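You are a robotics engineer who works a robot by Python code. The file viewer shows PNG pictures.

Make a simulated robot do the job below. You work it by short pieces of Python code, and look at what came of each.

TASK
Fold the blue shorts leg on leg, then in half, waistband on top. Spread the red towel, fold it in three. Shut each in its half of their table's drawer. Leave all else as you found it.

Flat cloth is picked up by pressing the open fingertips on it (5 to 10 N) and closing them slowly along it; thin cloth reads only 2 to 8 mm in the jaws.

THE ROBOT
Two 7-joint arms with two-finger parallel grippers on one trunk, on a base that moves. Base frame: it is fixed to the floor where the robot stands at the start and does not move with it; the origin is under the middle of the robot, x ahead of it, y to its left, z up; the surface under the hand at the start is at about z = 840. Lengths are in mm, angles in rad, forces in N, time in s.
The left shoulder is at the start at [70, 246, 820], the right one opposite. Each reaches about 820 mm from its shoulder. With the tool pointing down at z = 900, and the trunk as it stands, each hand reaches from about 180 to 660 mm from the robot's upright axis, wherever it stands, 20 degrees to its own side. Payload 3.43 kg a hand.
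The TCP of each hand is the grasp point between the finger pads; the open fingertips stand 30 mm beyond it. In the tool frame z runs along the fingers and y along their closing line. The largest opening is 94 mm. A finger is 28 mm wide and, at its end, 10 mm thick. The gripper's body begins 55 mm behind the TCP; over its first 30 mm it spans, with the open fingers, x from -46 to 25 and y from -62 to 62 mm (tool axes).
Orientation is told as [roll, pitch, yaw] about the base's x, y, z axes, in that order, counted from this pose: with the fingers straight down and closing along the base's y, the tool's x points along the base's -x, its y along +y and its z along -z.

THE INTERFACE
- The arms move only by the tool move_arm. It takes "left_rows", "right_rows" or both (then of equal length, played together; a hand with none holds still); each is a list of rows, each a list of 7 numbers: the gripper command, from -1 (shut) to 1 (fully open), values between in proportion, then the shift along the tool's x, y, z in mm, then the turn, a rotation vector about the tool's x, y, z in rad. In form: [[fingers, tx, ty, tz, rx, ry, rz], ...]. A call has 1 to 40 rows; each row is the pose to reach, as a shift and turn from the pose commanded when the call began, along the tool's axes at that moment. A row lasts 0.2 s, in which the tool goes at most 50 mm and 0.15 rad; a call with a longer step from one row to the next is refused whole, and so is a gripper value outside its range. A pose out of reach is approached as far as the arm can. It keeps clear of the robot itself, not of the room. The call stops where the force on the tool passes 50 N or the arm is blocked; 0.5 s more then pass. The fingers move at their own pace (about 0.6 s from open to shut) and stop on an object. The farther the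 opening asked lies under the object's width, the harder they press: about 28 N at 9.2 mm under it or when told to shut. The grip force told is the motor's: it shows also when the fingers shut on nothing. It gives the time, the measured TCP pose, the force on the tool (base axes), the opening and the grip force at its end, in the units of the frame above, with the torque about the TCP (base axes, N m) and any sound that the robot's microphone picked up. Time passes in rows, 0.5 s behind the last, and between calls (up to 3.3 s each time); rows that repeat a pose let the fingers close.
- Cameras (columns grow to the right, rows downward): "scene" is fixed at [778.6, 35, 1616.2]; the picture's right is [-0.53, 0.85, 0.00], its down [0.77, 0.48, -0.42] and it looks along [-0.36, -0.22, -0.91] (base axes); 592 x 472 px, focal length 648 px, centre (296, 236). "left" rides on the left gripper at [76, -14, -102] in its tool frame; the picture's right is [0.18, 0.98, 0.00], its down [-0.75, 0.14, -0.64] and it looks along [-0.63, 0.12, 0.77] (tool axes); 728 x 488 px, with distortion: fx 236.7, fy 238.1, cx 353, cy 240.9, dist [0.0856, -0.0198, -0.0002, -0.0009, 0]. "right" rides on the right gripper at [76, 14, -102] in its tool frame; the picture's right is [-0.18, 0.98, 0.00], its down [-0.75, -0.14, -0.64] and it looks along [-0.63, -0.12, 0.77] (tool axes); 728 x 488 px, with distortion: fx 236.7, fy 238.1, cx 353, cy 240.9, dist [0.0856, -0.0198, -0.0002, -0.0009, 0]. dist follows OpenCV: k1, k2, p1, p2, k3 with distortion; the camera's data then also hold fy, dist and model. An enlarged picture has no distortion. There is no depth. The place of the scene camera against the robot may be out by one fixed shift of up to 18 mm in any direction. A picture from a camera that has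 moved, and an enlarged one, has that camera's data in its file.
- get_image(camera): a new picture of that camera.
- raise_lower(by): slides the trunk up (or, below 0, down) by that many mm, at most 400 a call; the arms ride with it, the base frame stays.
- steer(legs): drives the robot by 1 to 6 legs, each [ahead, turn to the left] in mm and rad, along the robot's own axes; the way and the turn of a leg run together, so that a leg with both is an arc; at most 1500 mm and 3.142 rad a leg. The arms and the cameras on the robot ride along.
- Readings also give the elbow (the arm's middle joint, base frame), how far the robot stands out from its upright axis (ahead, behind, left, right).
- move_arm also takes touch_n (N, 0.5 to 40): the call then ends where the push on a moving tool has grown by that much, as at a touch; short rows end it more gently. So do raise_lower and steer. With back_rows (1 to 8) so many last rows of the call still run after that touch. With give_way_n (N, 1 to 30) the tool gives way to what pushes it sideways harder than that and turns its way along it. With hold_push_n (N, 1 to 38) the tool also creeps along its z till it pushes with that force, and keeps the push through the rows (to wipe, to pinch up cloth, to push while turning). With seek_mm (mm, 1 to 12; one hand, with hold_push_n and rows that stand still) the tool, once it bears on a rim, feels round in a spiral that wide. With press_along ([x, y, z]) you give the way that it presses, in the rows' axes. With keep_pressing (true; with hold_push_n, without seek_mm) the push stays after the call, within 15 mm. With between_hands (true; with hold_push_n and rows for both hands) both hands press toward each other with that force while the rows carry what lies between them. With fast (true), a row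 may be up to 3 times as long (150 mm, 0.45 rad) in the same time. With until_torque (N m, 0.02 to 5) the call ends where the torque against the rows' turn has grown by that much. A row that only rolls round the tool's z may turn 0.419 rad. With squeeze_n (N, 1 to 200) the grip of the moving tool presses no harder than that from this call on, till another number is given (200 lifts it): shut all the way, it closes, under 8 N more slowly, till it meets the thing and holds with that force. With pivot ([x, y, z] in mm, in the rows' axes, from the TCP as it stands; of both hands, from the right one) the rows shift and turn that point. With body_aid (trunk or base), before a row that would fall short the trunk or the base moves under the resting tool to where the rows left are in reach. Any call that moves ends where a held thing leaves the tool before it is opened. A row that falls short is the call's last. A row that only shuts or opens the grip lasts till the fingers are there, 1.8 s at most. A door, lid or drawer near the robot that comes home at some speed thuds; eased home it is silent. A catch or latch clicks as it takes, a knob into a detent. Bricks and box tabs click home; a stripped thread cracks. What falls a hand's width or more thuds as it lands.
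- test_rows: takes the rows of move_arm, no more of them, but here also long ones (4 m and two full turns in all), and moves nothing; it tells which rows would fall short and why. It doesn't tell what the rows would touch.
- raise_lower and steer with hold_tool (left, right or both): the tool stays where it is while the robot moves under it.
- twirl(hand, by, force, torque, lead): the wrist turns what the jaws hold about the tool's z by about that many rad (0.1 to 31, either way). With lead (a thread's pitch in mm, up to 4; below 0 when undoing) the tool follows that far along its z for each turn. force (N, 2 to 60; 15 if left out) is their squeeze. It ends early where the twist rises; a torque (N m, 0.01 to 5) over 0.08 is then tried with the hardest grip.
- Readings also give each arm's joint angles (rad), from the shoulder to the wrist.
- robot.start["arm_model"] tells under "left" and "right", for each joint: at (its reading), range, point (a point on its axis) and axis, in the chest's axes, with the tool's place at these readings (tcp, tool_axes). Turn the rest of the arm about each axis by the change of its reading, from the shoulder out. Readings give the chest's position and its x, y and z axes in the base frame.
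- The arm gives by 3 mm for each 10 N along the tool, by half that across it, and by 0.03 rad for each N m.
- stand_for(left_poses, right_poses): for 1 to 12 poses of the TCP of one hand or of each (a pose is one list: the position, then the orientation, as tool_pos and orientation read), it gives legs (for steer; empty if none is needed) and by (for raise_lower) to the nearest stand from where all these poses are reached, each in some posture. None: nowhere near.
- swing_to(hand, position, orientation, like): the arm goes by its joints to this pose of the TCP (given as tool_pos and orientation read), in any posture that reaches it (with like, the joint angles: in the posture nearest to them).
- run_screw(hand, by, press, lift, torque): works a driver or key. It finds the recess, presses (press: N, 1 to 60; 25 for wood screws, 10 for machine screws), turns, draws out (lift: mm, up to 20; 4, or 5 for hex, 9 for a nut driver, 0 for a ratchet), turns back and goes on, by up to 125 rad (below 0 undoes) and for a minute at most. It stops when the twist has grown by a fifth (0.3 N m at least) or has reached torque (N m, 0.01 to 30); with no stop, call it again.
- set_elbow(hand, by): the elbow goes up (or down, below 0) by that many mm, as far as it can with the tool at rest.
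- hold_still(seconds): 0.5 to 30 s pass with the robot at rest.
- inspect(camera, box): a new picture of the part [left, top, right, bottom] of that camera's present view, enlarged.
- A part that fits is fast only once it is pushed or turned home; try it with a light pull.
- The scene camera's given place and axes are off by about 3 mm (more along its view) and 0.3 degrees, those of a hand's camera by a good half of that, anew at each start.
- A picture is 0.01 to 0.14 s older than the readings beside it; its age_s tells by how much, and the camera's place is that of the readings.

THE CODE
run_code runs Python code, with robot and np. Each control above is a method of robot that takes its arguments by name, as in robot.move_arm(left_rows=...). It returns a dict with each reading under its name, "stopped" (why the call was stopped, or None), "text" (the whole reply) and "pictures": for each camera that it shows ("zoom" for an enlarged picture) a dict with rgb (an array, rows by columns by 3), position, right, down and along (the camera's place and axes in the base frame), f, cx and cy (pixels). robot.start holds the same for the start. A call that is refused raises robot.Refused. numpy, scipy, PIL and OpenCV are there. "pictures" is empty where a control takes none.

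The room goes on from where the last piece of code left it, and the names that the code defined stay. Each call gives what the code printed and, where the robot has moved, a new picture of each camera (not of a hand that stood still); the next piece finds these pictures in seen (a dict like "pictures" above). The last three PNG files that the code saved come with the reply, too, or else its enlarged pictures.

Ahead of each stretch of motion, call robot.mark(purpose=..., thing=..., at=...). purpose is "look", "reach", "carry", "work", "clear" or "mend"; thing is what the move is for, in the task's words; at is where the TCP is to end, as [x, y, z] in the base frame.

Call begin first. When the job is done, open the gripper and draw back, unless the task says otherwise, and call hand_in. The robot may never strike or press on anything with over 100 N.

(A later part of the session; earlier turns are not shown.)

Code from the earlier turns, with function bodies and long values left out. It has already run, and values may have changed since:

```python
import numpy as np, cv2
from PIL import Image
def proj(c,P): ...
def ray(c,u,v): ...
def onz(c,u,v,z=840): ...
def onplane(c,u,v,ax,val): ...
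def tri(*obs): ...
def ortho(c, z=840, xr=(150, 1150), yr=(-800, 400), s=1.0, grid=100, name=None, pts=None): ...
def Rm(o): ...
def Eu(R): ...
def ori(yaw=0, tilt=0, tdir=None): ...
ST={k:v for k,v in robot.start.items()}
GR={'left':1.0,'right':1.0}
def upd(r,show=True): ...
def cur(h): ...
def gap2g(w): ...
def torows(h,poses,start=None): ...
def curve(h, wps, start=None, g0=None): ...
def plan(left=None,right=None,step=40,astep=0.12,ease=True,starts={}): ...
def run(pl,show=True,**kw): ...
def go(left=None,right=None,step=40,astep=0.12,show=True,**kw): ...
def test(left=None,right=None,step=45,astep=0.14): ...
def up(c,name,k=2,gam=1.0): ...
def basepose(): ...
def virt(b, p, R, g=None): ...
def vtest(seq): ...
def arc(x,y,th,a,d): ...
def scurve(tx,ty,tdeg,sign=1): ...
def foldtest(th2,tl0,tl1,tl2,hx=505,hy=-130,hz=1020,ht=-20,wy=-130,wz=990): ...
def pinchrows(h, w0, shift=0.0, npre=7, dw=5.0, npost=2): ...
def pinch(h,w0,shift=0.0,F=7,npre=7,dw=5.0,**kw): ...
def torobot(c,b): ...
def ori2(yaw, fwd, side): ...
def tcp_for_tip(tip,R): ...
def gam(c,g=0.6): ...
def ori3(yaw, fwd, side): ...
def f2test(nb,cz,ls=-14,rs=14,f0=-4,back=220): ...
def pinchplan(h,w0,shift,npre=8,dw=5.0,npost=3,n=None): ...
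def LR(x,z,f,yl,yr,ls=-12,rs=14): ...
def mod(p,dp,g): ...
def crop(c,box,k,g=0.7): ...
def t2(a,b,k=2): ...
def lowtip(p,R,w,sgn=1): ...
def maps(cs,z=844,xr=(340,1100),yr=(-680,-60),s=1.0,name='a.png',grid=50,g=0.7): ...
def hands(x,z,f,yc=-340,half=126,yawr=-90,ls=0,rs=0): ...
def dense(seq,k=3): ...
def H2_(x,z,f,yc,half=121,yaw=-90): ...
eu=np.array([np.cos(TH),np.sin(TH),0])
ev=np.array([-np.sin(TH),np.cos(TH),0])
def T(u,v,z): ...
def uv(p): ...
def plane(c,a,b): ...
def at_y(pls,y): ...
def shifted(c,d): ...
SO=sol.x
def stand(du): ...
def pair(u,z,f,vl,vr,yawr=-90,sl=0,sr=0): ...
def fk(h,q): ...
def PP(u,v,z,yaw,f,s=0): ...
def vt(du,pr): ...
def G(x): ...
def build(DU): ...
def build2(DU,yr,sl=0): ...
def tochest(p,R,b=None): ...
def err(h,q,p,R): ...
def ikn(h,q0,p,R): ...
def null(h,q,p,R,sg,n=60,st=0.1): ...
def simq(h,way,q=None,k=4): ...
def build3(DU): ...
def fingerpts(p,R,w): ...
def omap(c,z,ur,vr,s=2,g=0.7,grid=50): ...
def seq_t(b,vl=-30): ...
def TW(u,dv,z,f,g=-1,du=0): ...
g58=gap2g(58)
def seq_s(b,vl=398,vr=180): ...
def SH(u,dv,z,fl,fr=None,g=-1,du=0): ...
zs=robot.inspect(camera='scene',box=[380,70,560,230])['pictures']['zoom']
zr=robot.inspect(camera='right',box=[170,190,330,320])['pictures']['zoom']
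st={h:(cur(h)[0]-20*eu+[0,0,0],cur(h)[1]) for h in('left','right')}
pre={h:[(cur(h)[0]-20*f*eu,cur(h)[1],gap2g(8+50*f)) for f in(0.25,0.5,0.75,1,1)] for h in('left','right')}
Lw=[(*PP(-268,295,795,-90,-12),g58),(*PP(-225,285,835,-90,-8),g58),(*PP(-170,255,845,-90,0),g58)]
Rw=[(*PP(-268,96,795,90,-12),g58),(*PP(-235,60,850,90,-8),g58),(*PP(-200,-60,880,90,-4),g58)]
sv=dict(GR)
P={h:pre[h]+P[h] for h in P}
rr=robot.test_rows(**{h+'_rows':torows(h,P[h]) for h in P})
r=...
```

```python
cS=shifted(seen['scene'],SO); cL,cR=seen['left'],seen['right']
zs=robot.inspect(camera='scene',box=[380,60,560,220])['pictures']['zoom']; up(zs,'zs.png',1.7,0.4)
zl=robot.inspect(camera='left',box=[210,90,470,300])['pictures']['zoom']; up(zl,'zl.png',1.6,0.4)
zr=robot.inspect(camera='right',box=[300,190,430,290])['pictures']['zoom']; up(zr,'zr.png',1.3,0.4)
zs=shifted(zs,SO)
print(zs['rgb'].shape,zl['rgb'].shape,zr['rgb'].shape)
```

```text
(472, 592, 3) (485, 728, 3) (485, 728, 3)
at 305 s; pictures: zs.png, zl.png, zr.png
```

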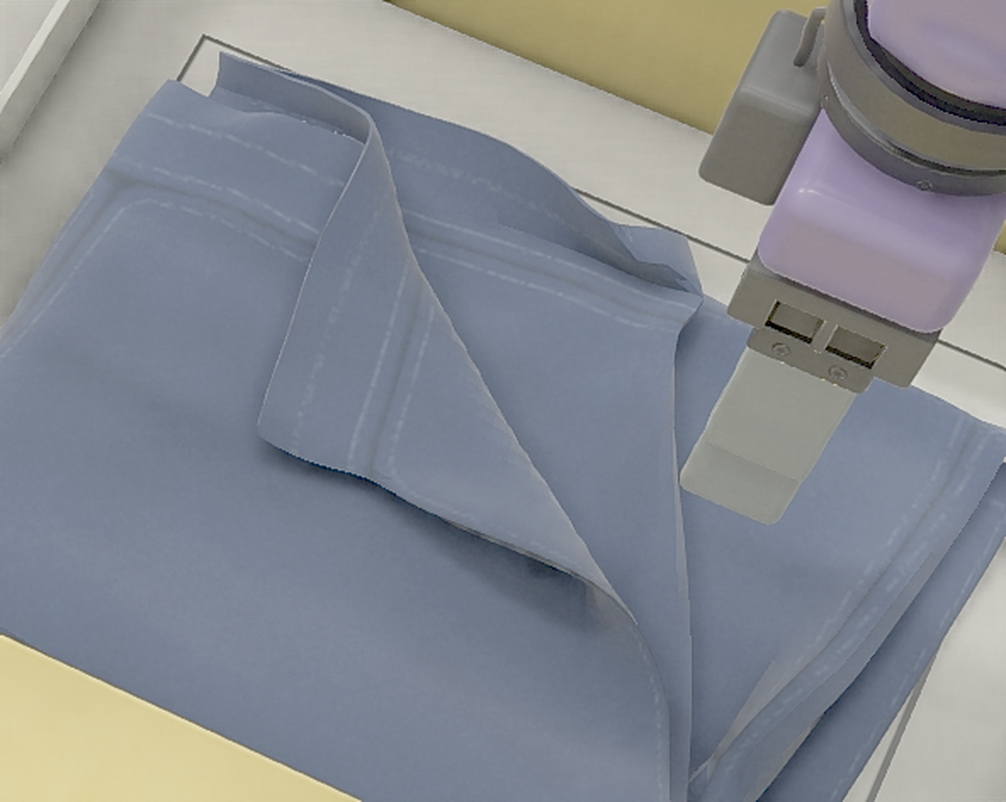

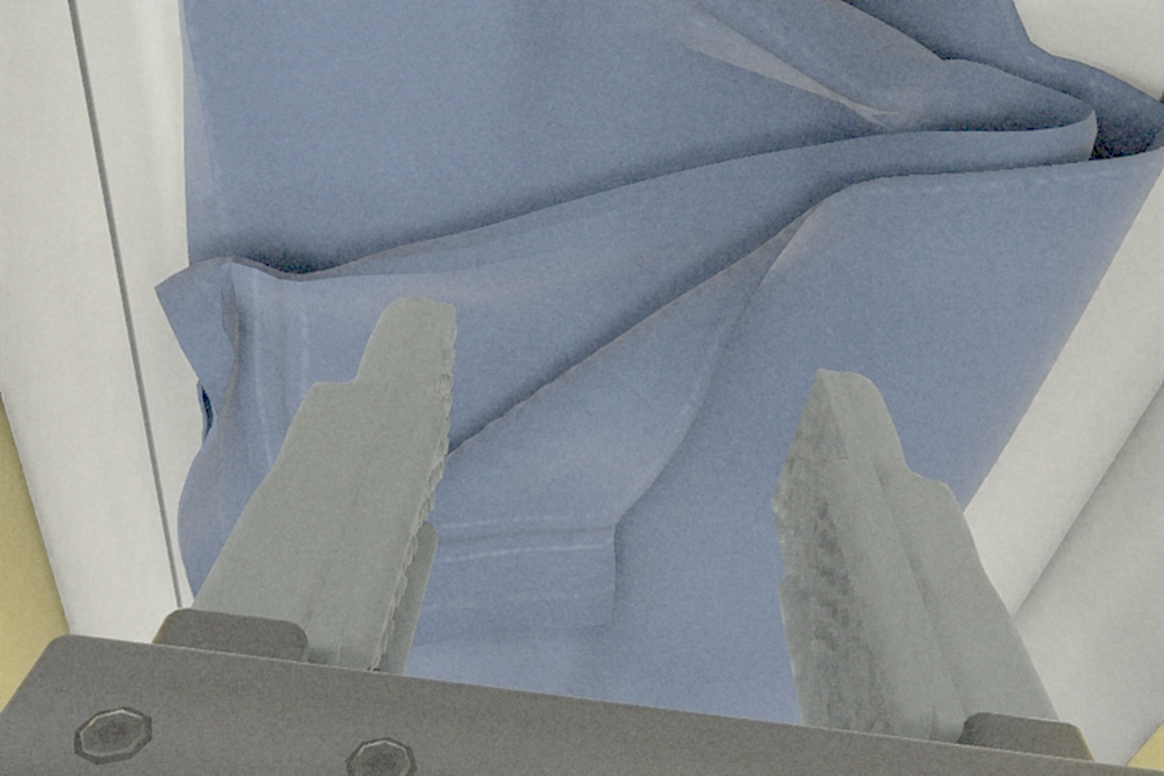

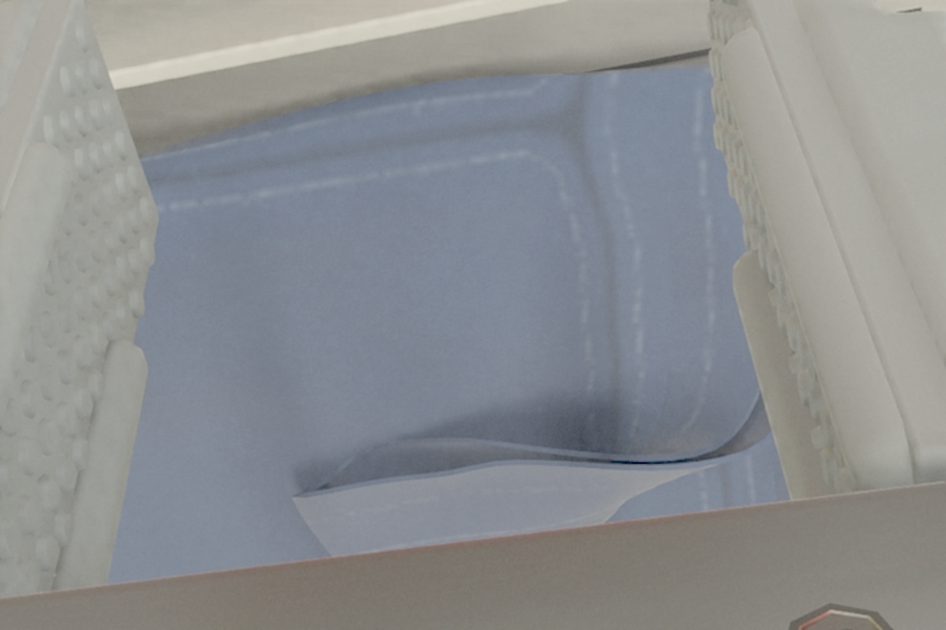

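```python
def tr(*a):
    A=np.zeros((3,3));b=np.zeros(3); rs=[]
    for c,k,(x,y) in a:
        d=ray(c,x/k,y/k); d=d/np.linalg.norm(d); M=np.eye(3)-np.outer(d,d); A+=M; b+=M@c['position']; rs.append((M,c['position']))
    p=np.linalg.solve(A,b); return uv(p),[round(float(np.linalg.norm(M@(p-o))),1) for M,o in rs]
print('corner',tr((zs,1.7,(260,433)),(zl,1.6,(612,627)),(zr,1.3,(294,496))))
print('seam at rear edge',tr((zs,1.7,(365,477)),(zl,1.6,(615,540))))
print('stitch corner',tr((zs,1.7,(135,200)),(zr,1.3,(535,153))))
print('inner corner',tr((zs,1.7,(686,236)),(zl,1.6,(156,287))))
print('fold end',tr((zs,1.7,(636,622)),(zl,1.6,(815,207))))
for x,y in [(400,473),(500,462),(600,462),(690,460)]:
    print('wb edge ray',[uv(onz(zr,x/1.3,y/1.3,z))[:2] for z in(740,750,760,770,780)])
for x,y in [(275,370),(300,280),(330,215),(372,135)]:
    print('scene edge',[uv(onz(zs,x/1.7,y/1.7,z))[:2] for z in(740,750,760,770,780)])
Image.fromarray(np.hstack([omap(zs,745,(-330,-40),(20,350),s=2.2,g=0.4),omap(cL,745,(-330,-40),(20,350),s=2.2,g=0.4)])).save('m.png')
```

```text
corner (array([-150.2,  120.9,  759.1]), [1.5, 1.4, 0.9])
seam at rear edge (array([-154.8,  155.6,  755.5]), [1.9, 1.9])
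stitch corner (array([-220.9,   47.6,  744.3]), [1.8, 1.8])
inner corner (array([-288.2,  212. ,  751.9]), [0.7, 0.7])
fold end (array([-132.3,  258. ,  767.1]), [10.2, 10.2])
wb edge ray [array([-173.9,  137.9]), array([-174.9,  127.8]), array([-176. ,  117.7]), array([-177. ,  107.6]), array([-178.1,   97.5])]
wb edge ray [array([-199.5,  140.5]), array([-199.6,  130.3]), array([-199.7,  120.1]), array([-199.8,  109.9]), array([-200. ,   99.8])]
wb edge ray [array([-224.8,  147.1]), array([-224. ,  136.6]), array([-223.1,  126.2]), array([-222.3,  115.8]), array([-221.5,  105.4])]
wb edge ray [array([-247.9,  152.3]), array([-246.2,  141.7]), array([-244.6,  131.1]), array([-242.9,  120.5]), array([-241.2,  109.9])]
scene edge [array([-186.9,  114.9]), array([-179.8,  116. ]), array([-172.7,  117.2]), array([-165.7,  118.3]), array([-158.6,  119.5])]
scene edge [array([-222.7,  107.9]), array([-215.2,  109.1]), array([-207.7,  110.4]), array([-200.3,  111.6]), array([-192.8,  112.9])]
scene edge [array([-251.1,  106.2]), array([-243.3,  107.5]), array([-235.5,  108.7]), array([-227.7,  110. ]), array([-219.9,  111.2])]
scene edge [array([-287.6,  105.5]), array([-279.4,  106.8]), array([-271.2,  108.1]), array([-263. ,  109.3]), array([-254.7,  110.6])]
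at 305 s; pictures: m.png
```

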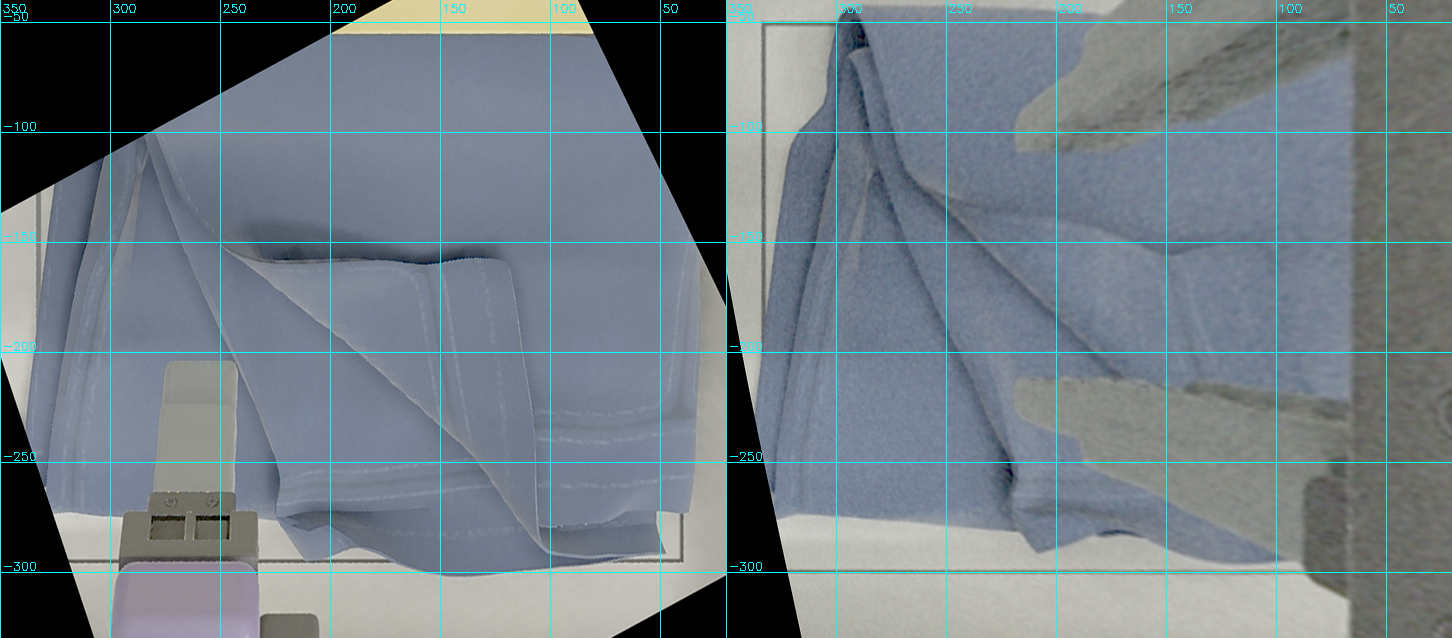

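```python
Lw=[(*PP(-160,130,818,-90,0),-1),(*PP(-152,78,770,-90,0),-1)]
Rw=[(*PP(-235,-95,885,90,-4),-0.2),(*PP(-245,-110,888,90,-4),-1)]
Ls=[G(PP(-158,84,751,-90,0)),G(PP(-250,195,753,-90,0)),G(PP(-262,212,800,-90,-5))]
test(left=Lw+Ls,right=Rw+[Rw[-1]]*3,step=15)
P=plan(Lw,Rw,step=30)
rr=robot.test_rows(**{h+'_rows':torows(h,P[h]) for h in P}); print(len(P['left']),rr['text'])
if 'every row' in rr['text']:
    robot.mark(purpose='mend',thing='blue shorts',at=[float(x) for x in Lw[-1][0]])
    r=run(P)
    for h in('left','right'):
        p,R=cur(h); print(h,uv(p+30*R[:,2]),ST[h+'_joint angles'])
    zl2=robot.inspect(camera='left',box=[200,60,460,260])['pictures']['zoom']; up(zl2,'zl.png',1.6,0.4)
    zr2=robot.inspect(camera='right',box=[300,190,430,290])['pictures']['zoom']; up(zr2,'zr.png',1.3,0.4)
```

```text
30 rows: right hand would fall short: row 14, 15, 16, 17, 18, 19, 20, 21, 22, 23, 24, 25, 26, 27, 28, 29, 30 (row 14: joint 4 at its end (1 is at the shoulder); short by 4.0 mm and 0.0 rad; the last pose is in reach with the trunk moved by -250.0 mm; with body_aid the robot looks for a place from which the rows are in reach)
8 right hand would fall short: row 8 (row 8: joint 4 at its end (1 is at the shoulder); short by 4.0 mm and 0.0 rad; the last pose is in reach with the trunk moved by -250.0 mm; with body_aid the robot looks for a place from which the rows are in reach)
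at 305 s; pictures: scene
```

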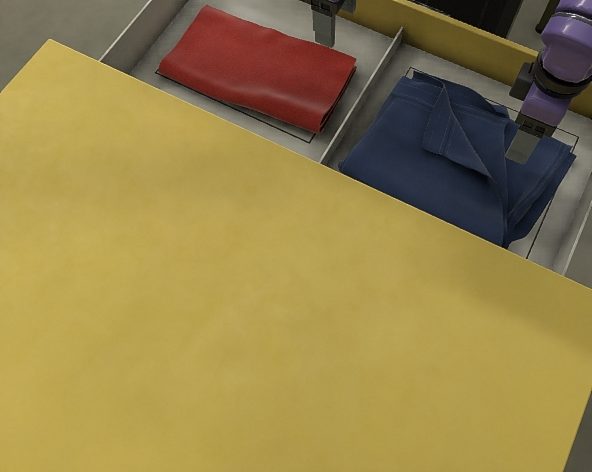

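```python
Rw=[(*PP(-203,-95,880,90,-4),g58),(*PP(-205,-110,880,90,-4),g58)]
test(left=Lw+Ls,right=Rw+[Rw[-1]]*3,step=15)
P=plan(Lw,Rw,step=30)
rr=robot.test_rows(**{h+'_rows':torows(h,P[h]) for h in P}); print(len(P['left']),rr['text'])
if 'every row' in rr['text']:
    robot.mark(purpose='mend',thing='blue shorts',at=[float(x) for x in Lw[-1][0]])
    r=run(P)
    for h in('left','right'):
        p,R=cur(h); print(h,uv(p+30*R[:,2]),ST[h+'_joint angles'])
    zl2=robot.inspect(camera='left',box=[200,60,460,260])['pictures']['zoom']; up(zl2,'zl.png',1.6,0.4)
    zr2=robot.inspect(camera='right',box=[300,190,430,290])['pictures']['zoom']; up(zr2,'zr.png',1.3,0.4)
```

```text
30 rows: every row is in reach
8 every row is in reach
t=307.0 stopped=None
 left: p=[210.0, -134.1, 800.2] o=[-0.003, 0.0, -1.51] F=[0.7, -1.3, -0.2] gap=0.0 gf=21.9 elb=[178.0, 163.0, 1144.0]
 right: p=[169.9, -324.5, 909.6] o=[0.068, 0.002, 1.625] F=[-1.4, -0.1, -1.1] gap=58.3 gf=0.1 elb=[181.0, -586.0, 1308.0]
 base=[-135.7, -197.0, 0.061] chest=[-136.7, -197.8, 1213.9]
 left joints allow a turn about the tool's z of: [3.316, -2.443] | right joints allow a turn about the tool's z of: [4.363, -3.316] | stops so far: 1
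left [-151.3   78.2  770.2] [1.361, 0.422, 1.103, 1.901, -1.587, -1.332, 0.415]
right [-204.3 -109.6  879.7] [2.065, 0.651, 0.686, 2.395, -1.339, -1.063, 0.283]
at 307 s; pictures: scene, right, left, zl.png, zr.png
```

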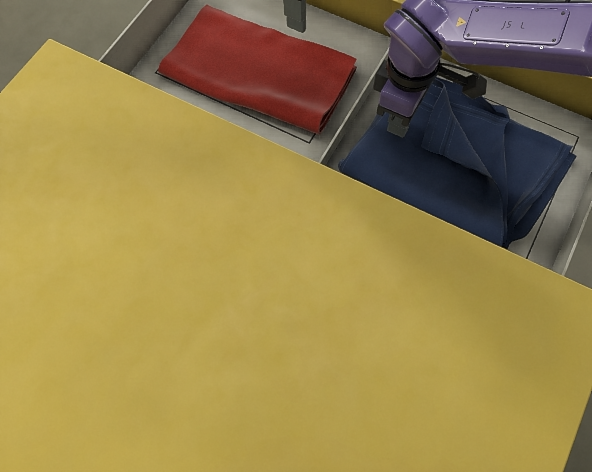

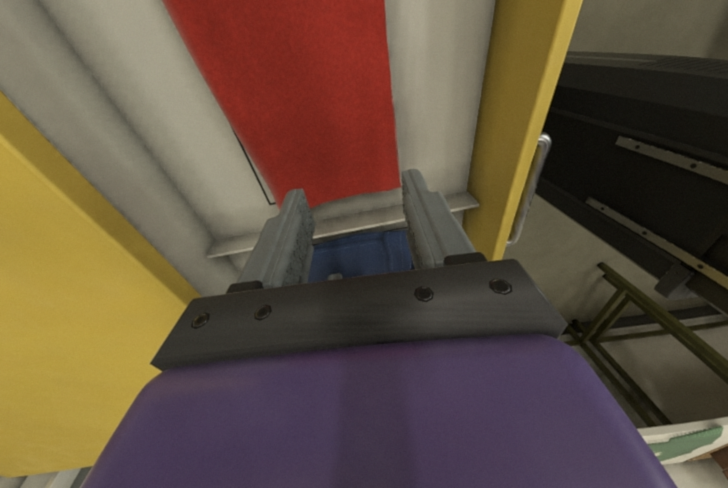

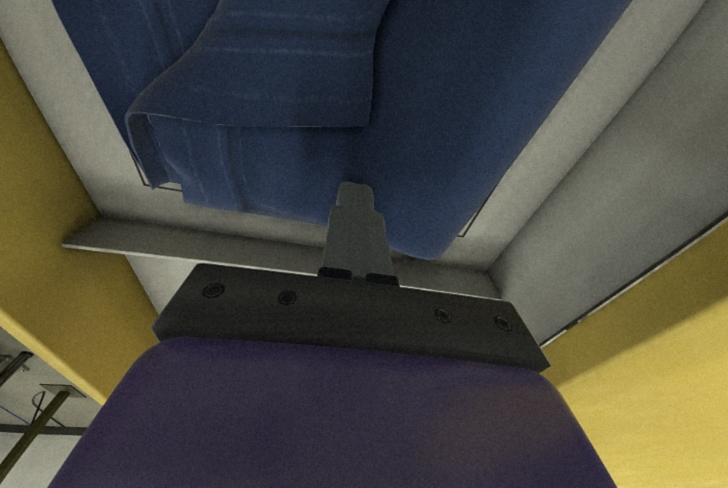

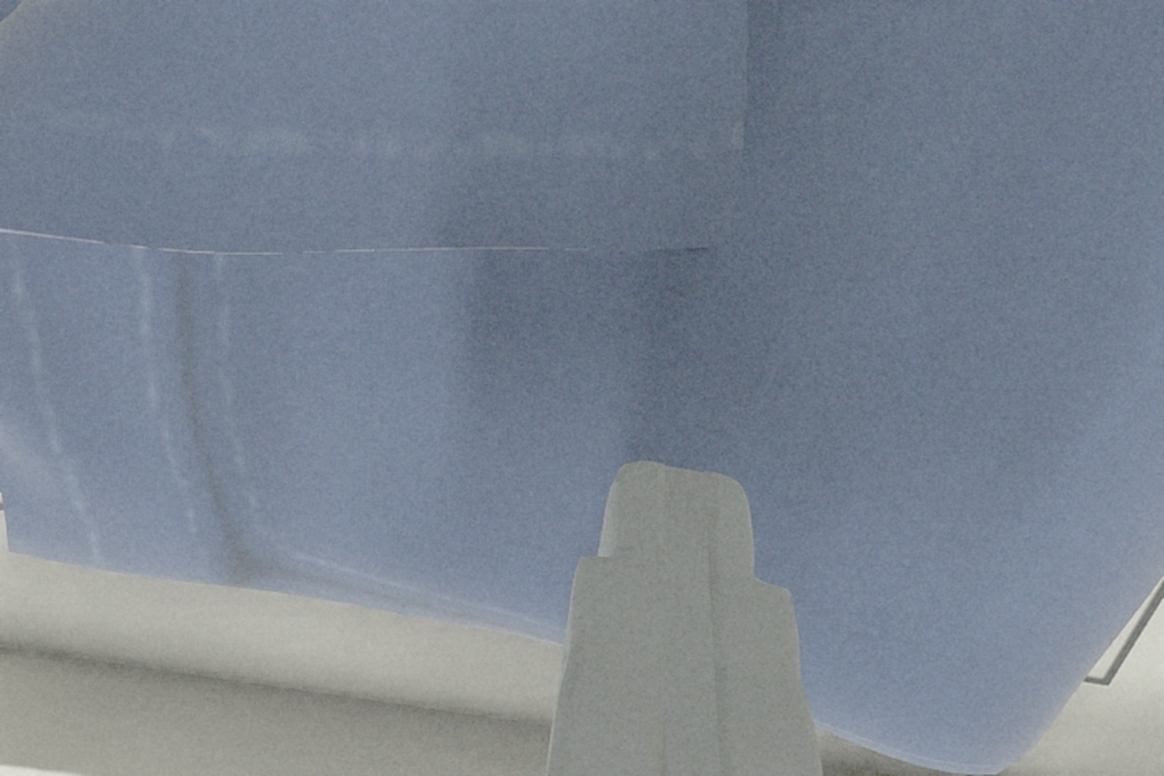

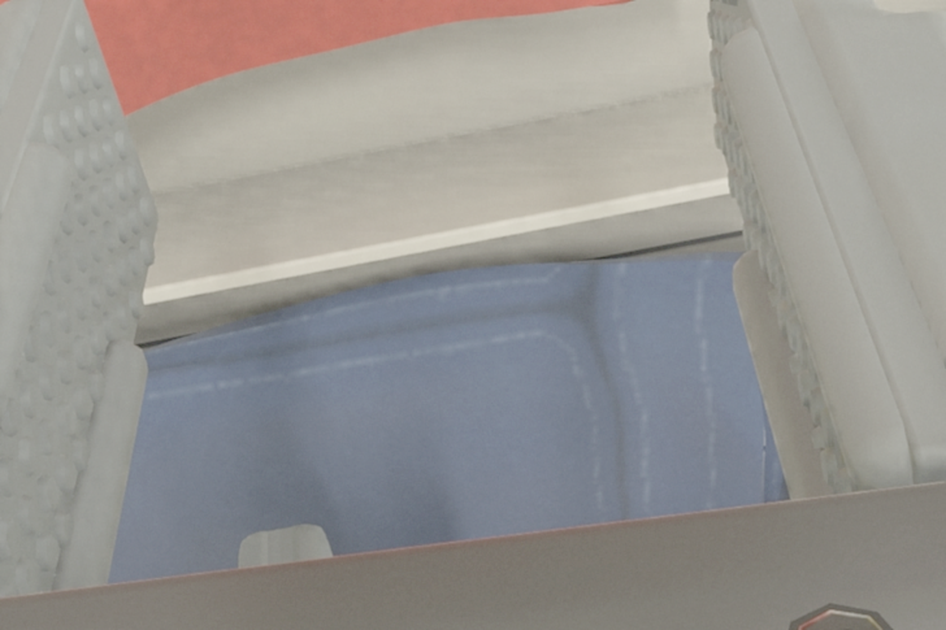

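```python
print('corner',tr((zl2,1.6,(738,248)),(zr,1.3,(294,496))))
print('crease junction',tr((zl2,1.6,(238,565)),(zr,1.3,(575,122)),(zr2,1.3,(586,312))))
for x,y in [(600,249),(450,248),(220,252)]:
    print([uv(onz(zl2,x/1.6,y/1.6,z))[:2] for z in(750,760,770,780)])
# top layer: crease line near v=100 in both hand cameras
for x,y in [(182,280),(188,400)]: print('L',[uv(onz(zl2,x/1.6,y/1.6,z))[:2] for z in(735,745,755)])
for x,y in [(612,400),(604,300)]: print('R',[uv(onz(zr,x/1.3,y/1.3,z))[:2] for z in(735,745,755)])
```

```text
corner (array([-149.8,  119.4,  759.5]), [0.0, 0.0])
crease junction (array([-228.9,   41.4,  744. ]), [0.9, 0.8, 1.0])
[array([-168.9,  113.1]), array([-168.7,  115.8]), array([-168.5,  118.5]), array([-168.3,  121.2])]
[array([-190.9,  109. ]), array([-189.3,  112. ]), array([-187.6,  115. ]), array([-186. ,  117.9])]
[array([-224.7,  102. ]), array([-220.9,  105.4]), array([-217. ,  108.8]), array([-213.1,  112.3])]
L [array([-237.3,   91. ]), array([-233. ,   94.8]), array([-228.7,   98.6])]
L [array([-239. ,   69.6]), array([-234.6,   74.6]), array([-230.2,   79.7])]
R [array([-230.3,  130.9]), array([-229.3,  121.2]), array([-228.3,  111.6])]
R [array([-231.3,   97.8]), array([-230.3,   89.3]), array([-229.3,   80.9])]
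at 307 s; pictures: none, as the robot has not moved
```

```python
Ls=[(*PP(-168,90,751,-90,0),-1),(*PP(-205,138,753,-90,0),-1),(*PP(-240,182,762,-90,-2),-1),(*PP(-258,208,785,-90,-5),-1),(*PP(-245,235,835,-90,-8),-1)]
P=plan(Ls,None,step=13)
rr=robot.test_rows(left_rows=torows('left',P['left'])); print(len(P['left']),rr['text'])
if 'every row' in rr['text']:
    robot.mark(purpose='mend',thing='blue shorts',at=[float(x) for x in Ls[-1][0]])
    r=run(P)
    zs=robot.inspect(camera='scene',box=[330,50,592,260])['pictures']['zoom']; up(zs,'zs.png',1.7,0.4)
```

```text
20 every row is in reach
t=311.7 stopped=None
 left: p=[111.0, 17.6, 865.3] o=[-0.136, -0.002, -1.51] F=[0.5, -1.6, -1.0] gap=0.0 gf=21.4 elb=[55.0, 309.0, 1204.0]
 right: p=[170.0, -324.4, 909.5] o=[0.068, 0.002, 1.625] F=[-1.9, 0.2, -1.4] gap=58.3 gf=0.0 elb=[182.0, -586.0, 1309.0]
 base=[-135.7, -197.0, 0.061] chest=[-136.6, -197.7, 1214.8]
 left joints allow a turn about the tool's z of: [3.142, -2.793] | stops so far: 1
at 312 s; pictures: scene, left, zs.png
```

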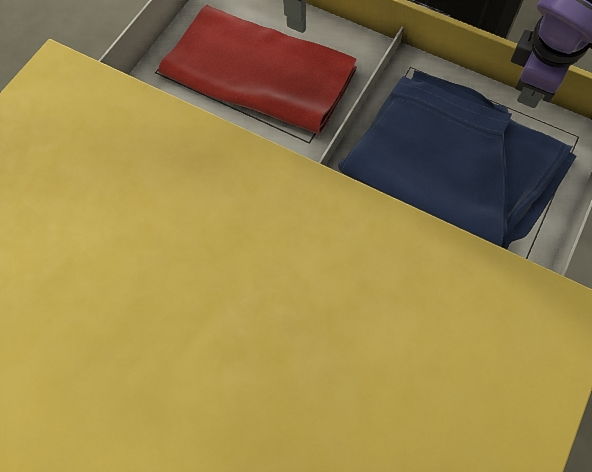

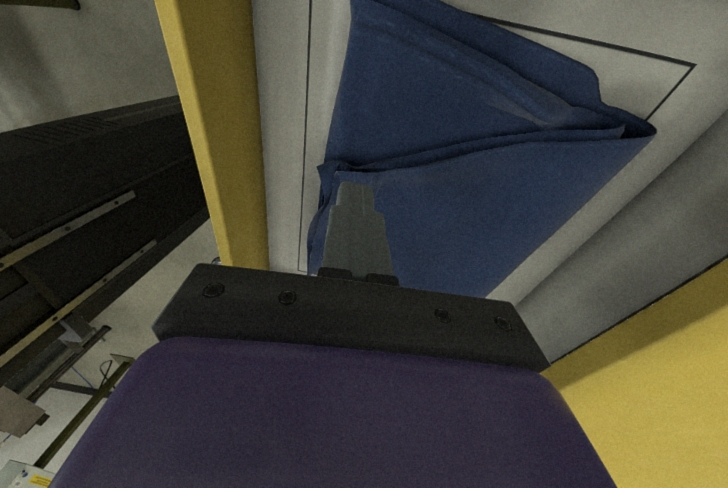

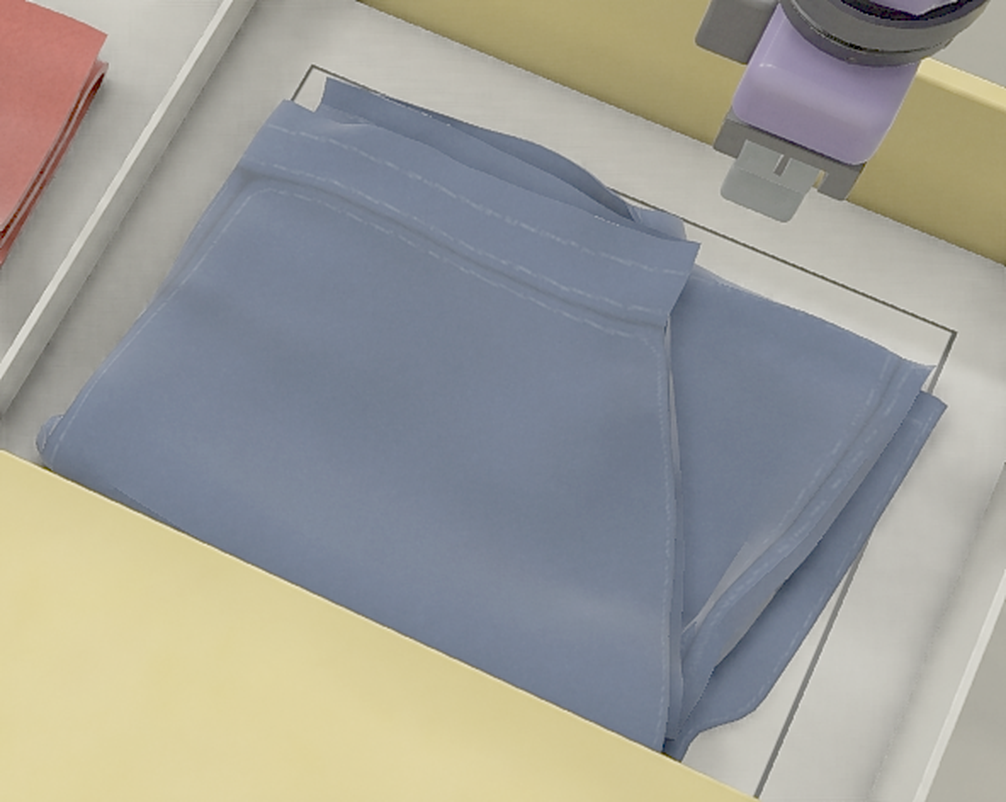

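```python
cS=shifted(seen['scene'],SO)
Image.fromarray(omap(cS,745,(-370,10),(-390,390),s=1.6,g=0.5)).save('m.png')
b0=basepose(); print(uv(np.array(ST['chest position'])))
def push_pose(ub,f,back=0,up_=0,yaw=90):
    a=np.radians(f); return PP(ub-16*np.cos(a)+10*np.sin(a)-back,0,767.7-16*np.sin(a)-10*np.cos(a)+up_,yaw,f)
for du in(-190,-220,-250):
    b=(*stand(du),b0[3]); print(du)
    pl2,Rl2=cur('left'); pr2,Rr2=cur('right'); sh=du*eu
    Lp=(pl2+sh,Rl2)
    seq=[(b,Lp,(pr2+sh,Rr2)),(b,Lp,push_pose(-404.5,15,22,45)),(b,Lp,push_pose(-404.5,20,14)),(b,Lp,push_pose(-404.5,20)),(b,Lp,push_pose(-220,25)),(b,Lp,push_pose(-25,30)),(b,Lp,push_pose(-35,30,60,40))]
    vtest(dense(seq,5))
```

```text
[-500.9   34.7 1214.8]
-190
every row is in reach
-220
every row is in reach
-250
right hand would fall short: row 26 (row 26: the arm is stretched; short by 13.0 mm and 0.0 rad; another posture of the arm reaches the last pose; with body_aid the robot looks for a place from which the rows are in reach)
at 312 s; pictures: scene, m.png
```

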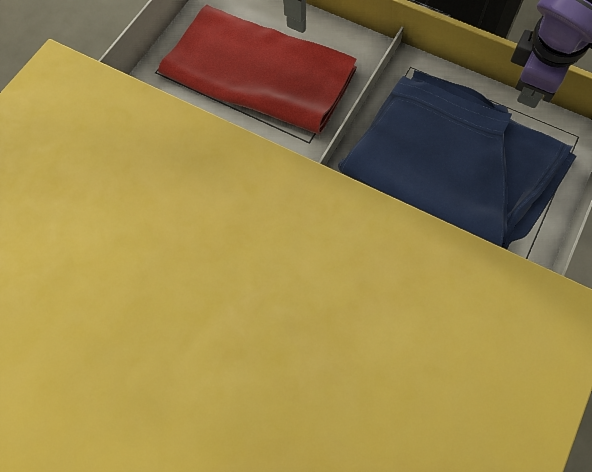

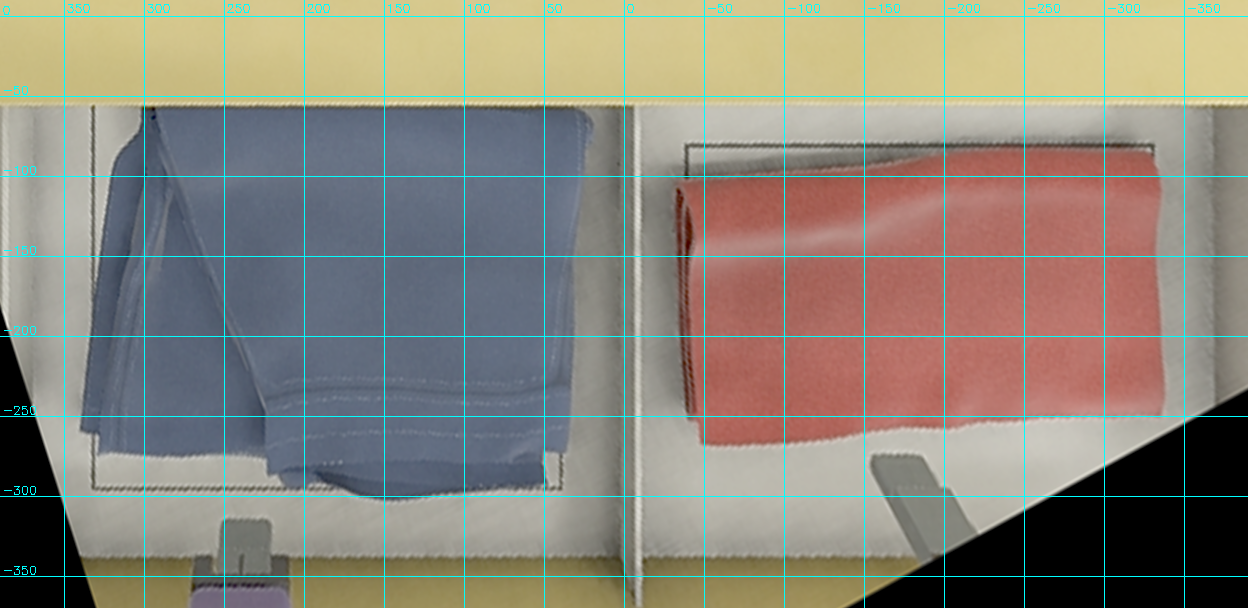

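```python
tgt=push_pose(-404.5,20,14)
robot.mark(purpose='reach',thing='drawer handle',at=[float(x) for x in tgt[0]])
r=upd(robot.steer(legs=[[-190,0]]))
if not r['stopped']:
    Rw=[(*push_pose(-404.5,12,22,55),-1),(*tgt,-1)]
    Rw[0]=(Rw[0][0]-25*ev,Rw[0][1],-1)
    P=plan(None,Rw,step=28)
    for p,R,g in P['right']: print(uv(p+30*R[:,2]),round(g,2))
    rr=robot.test_rows(right_rows=torows('right',P['right'])); print(len(P['right']),rr['text'])
    if 'every row' in rr['text']:
        r=run(P)
        p,R=cur('right'); print(uv(p+30*R[:,2]),ST['right_joint angles'])
```

```text
t=313.4 stopped=None
 left: p=[-72.2, 6.4, 864.3] o=[-0.143, -0.002, -1.51] F=[0.8, -1.8, -0.8] gap=0.0 gf=21.6 elb=[-129.0, 297.0, 1204.0]
 right: p=[-13.5, -335.8, 909.0] o=[0.072, 0.003, 1.625] F=[-2.3, 0.0, -1.7] gap=58.3 gf=0.1 elb=[-4.0, -597.0, 1309.0]
 base=[-322.4, -206.9, 0.056] chest=[-319.0, -208.9, 1214.7]
 stops so far: 1
[-395.1 -100.9  872.8] 0.13
[-409.1  -82.1  860. ] -0.08
[-422.4  -63.4  846.6] -0.31
[-434.1  -45.   831.6] -0.58
[-440.4  -27.4  813.1] -0.93
[-437.9  -13.2  790.1] -1.0
[-433.8   -2.   765.7] -1.0
[-430.1   -0.   752.8] -1.0
8 every row is in reach
t=315.4 stopped=None
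 left: p=[-74.5, 6.4, 865.1] o=[-0.14, -0.002, -1.51] F=[0.2, -2.0, -0.6] gap=0.0 gf=21.6 elb=[-129.0, 297.0, 1204.0]
 right: p=[-75.8, -228.6, 781.6] o=[-0.351, 0.0, 1.627] F=[-1.4, 0.4, -1.0] gap=0.0 gf=21.5 elb=[47.0, -395.0, 1186.0]
 base=[-322.4, -206.9, 0.056] chest=[-322.2, -208.9, 1214.5]
 right joints allow a turn about the tool's z of: [2.793, -1.571] | stops so far: 1
[-4.317e+02  3.000e-01  7.534e+02] [1.552, -0.07, 0.679, 2.159, -2.03, -1.384, 1.415]
at 315 s; pictures: scene, right, left
```

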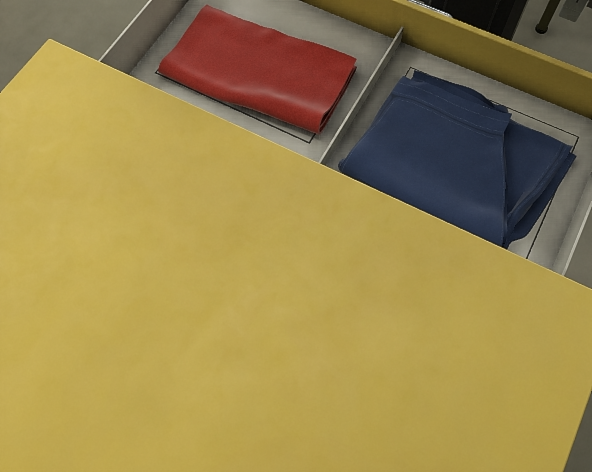

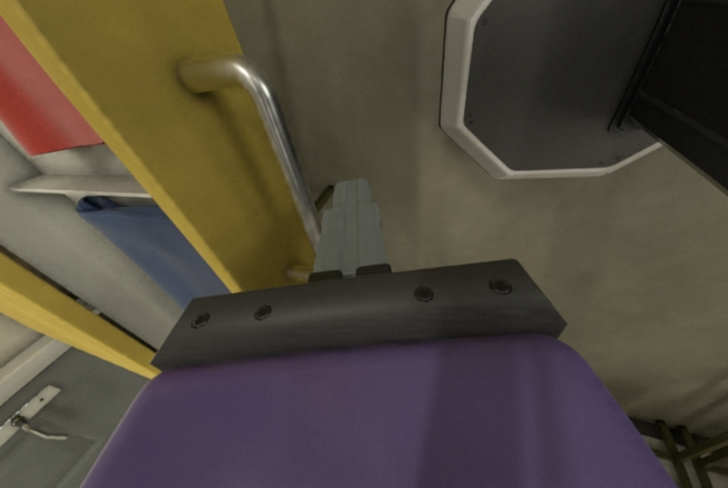

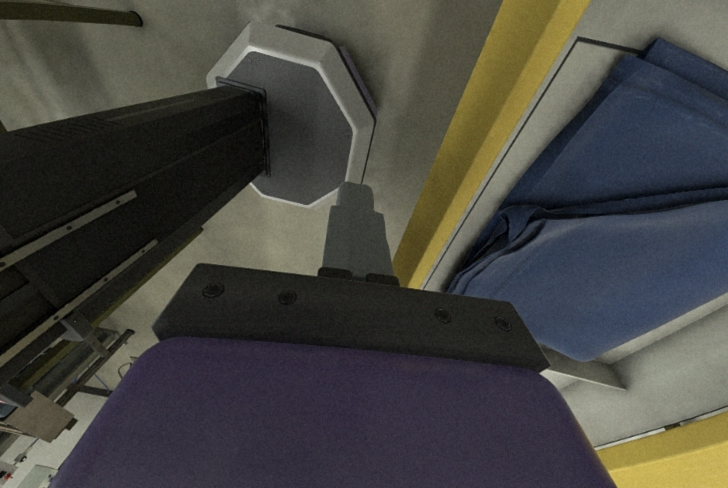

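```python
zl=robot.inspect(camera='left',box=[430,20,728,320])['pictures']['zoom']; up(zl,'zl.png',1.7,0.4)
zr=robot.inspect(camera='right',box=[0,0,240,320])['pictures']['zoom']; up(zr,'zr.png',1.4,0.5)
zs=robot.inspect(camera='scene',box=[140,0,380,170])['pictures']['zoom']; up(zs,'zs.png',1.6,0.6)
```

```text
at 315 s; pictures: zl.png, zr.png, zs.png
```

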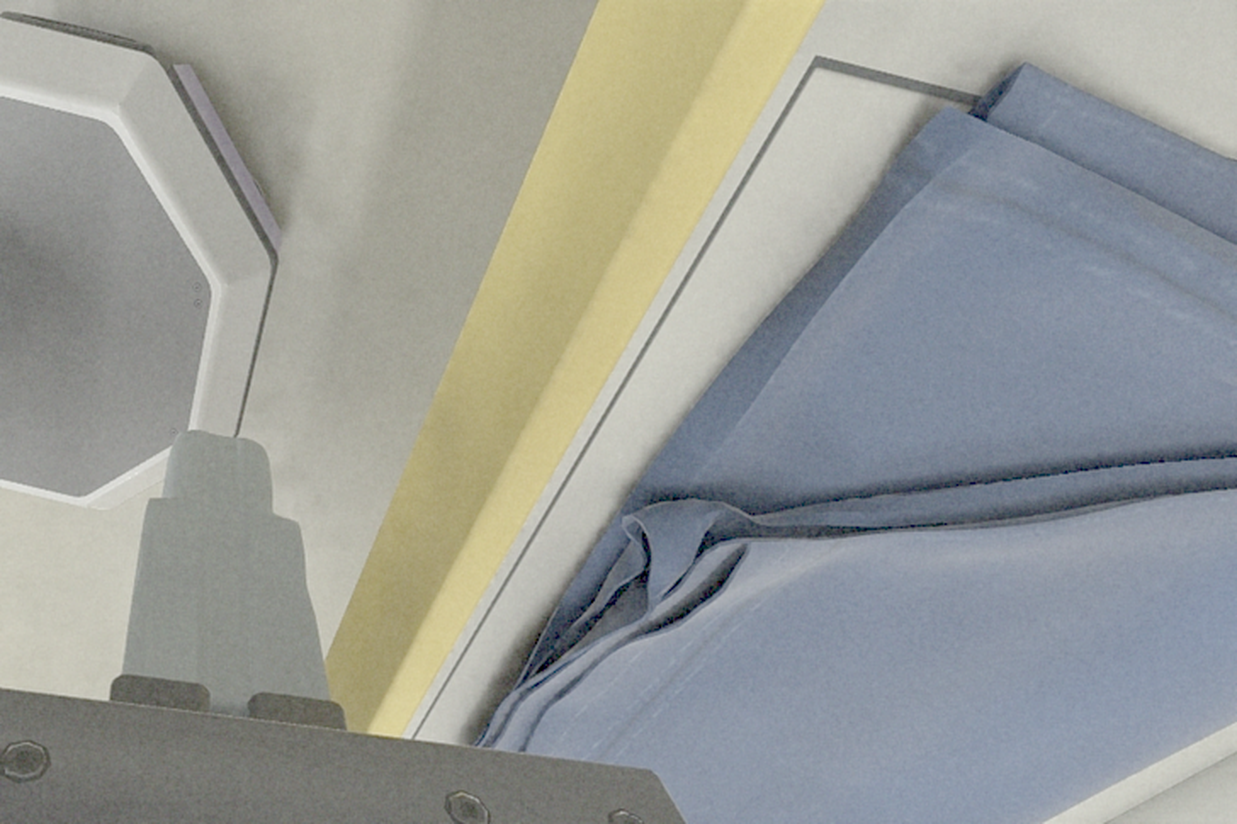

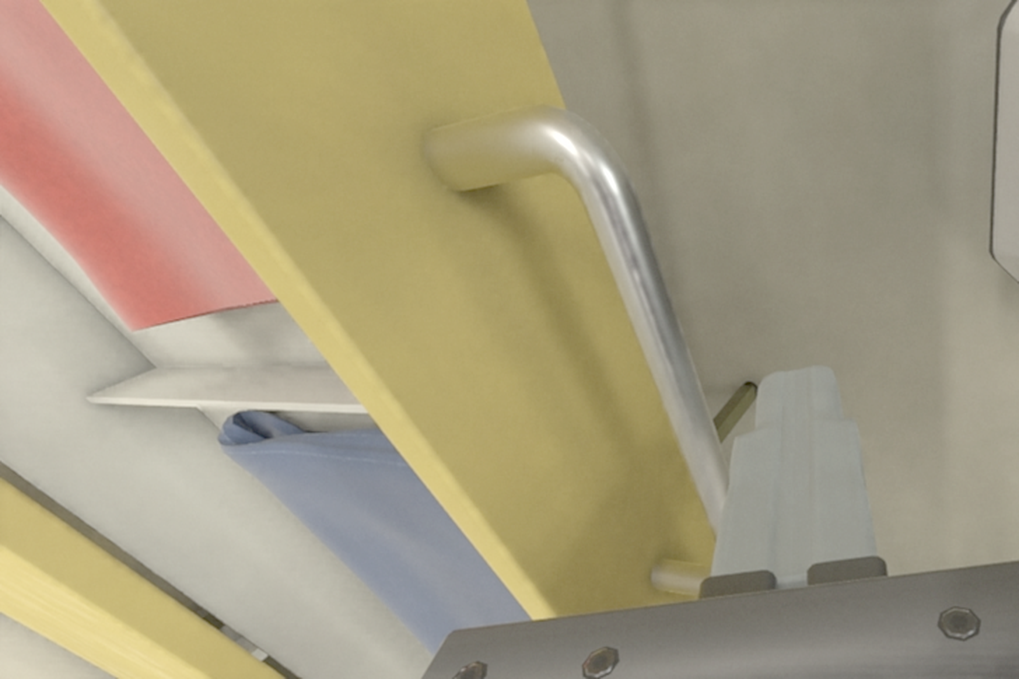

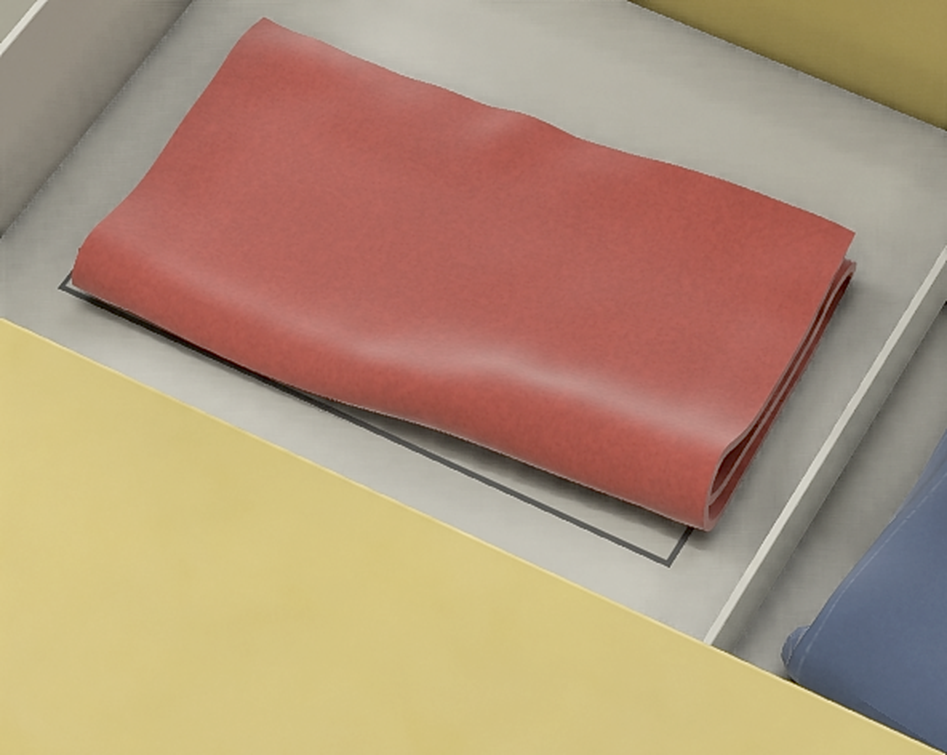

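```python
zl=robot.inspect(camera='left',box=[570,25,700,135])['pictures']['zoom']; up(zl,'zl.png',1.7,0.35)
zs=robot.inspect(camera='scene',box=[490,95,590,185])['pictures']['zoom']; up(zs,'zs.png',1.8,0.35); zs=shifted(zs,SO)
cL=seen['left']
Image.fromarray(np.hstack([omap(zs,738,(-320,-190),(190,360),s=4,g=0.35),omap(cL,738,(-320,-190),(190,360),s=4,g=0.35)])).save('m.png')
print(uv(cL['position']))
```

```text
[-427.6  311.4  968.4]
at 315 s; pictures: zl.png, zs.png, m.png
```

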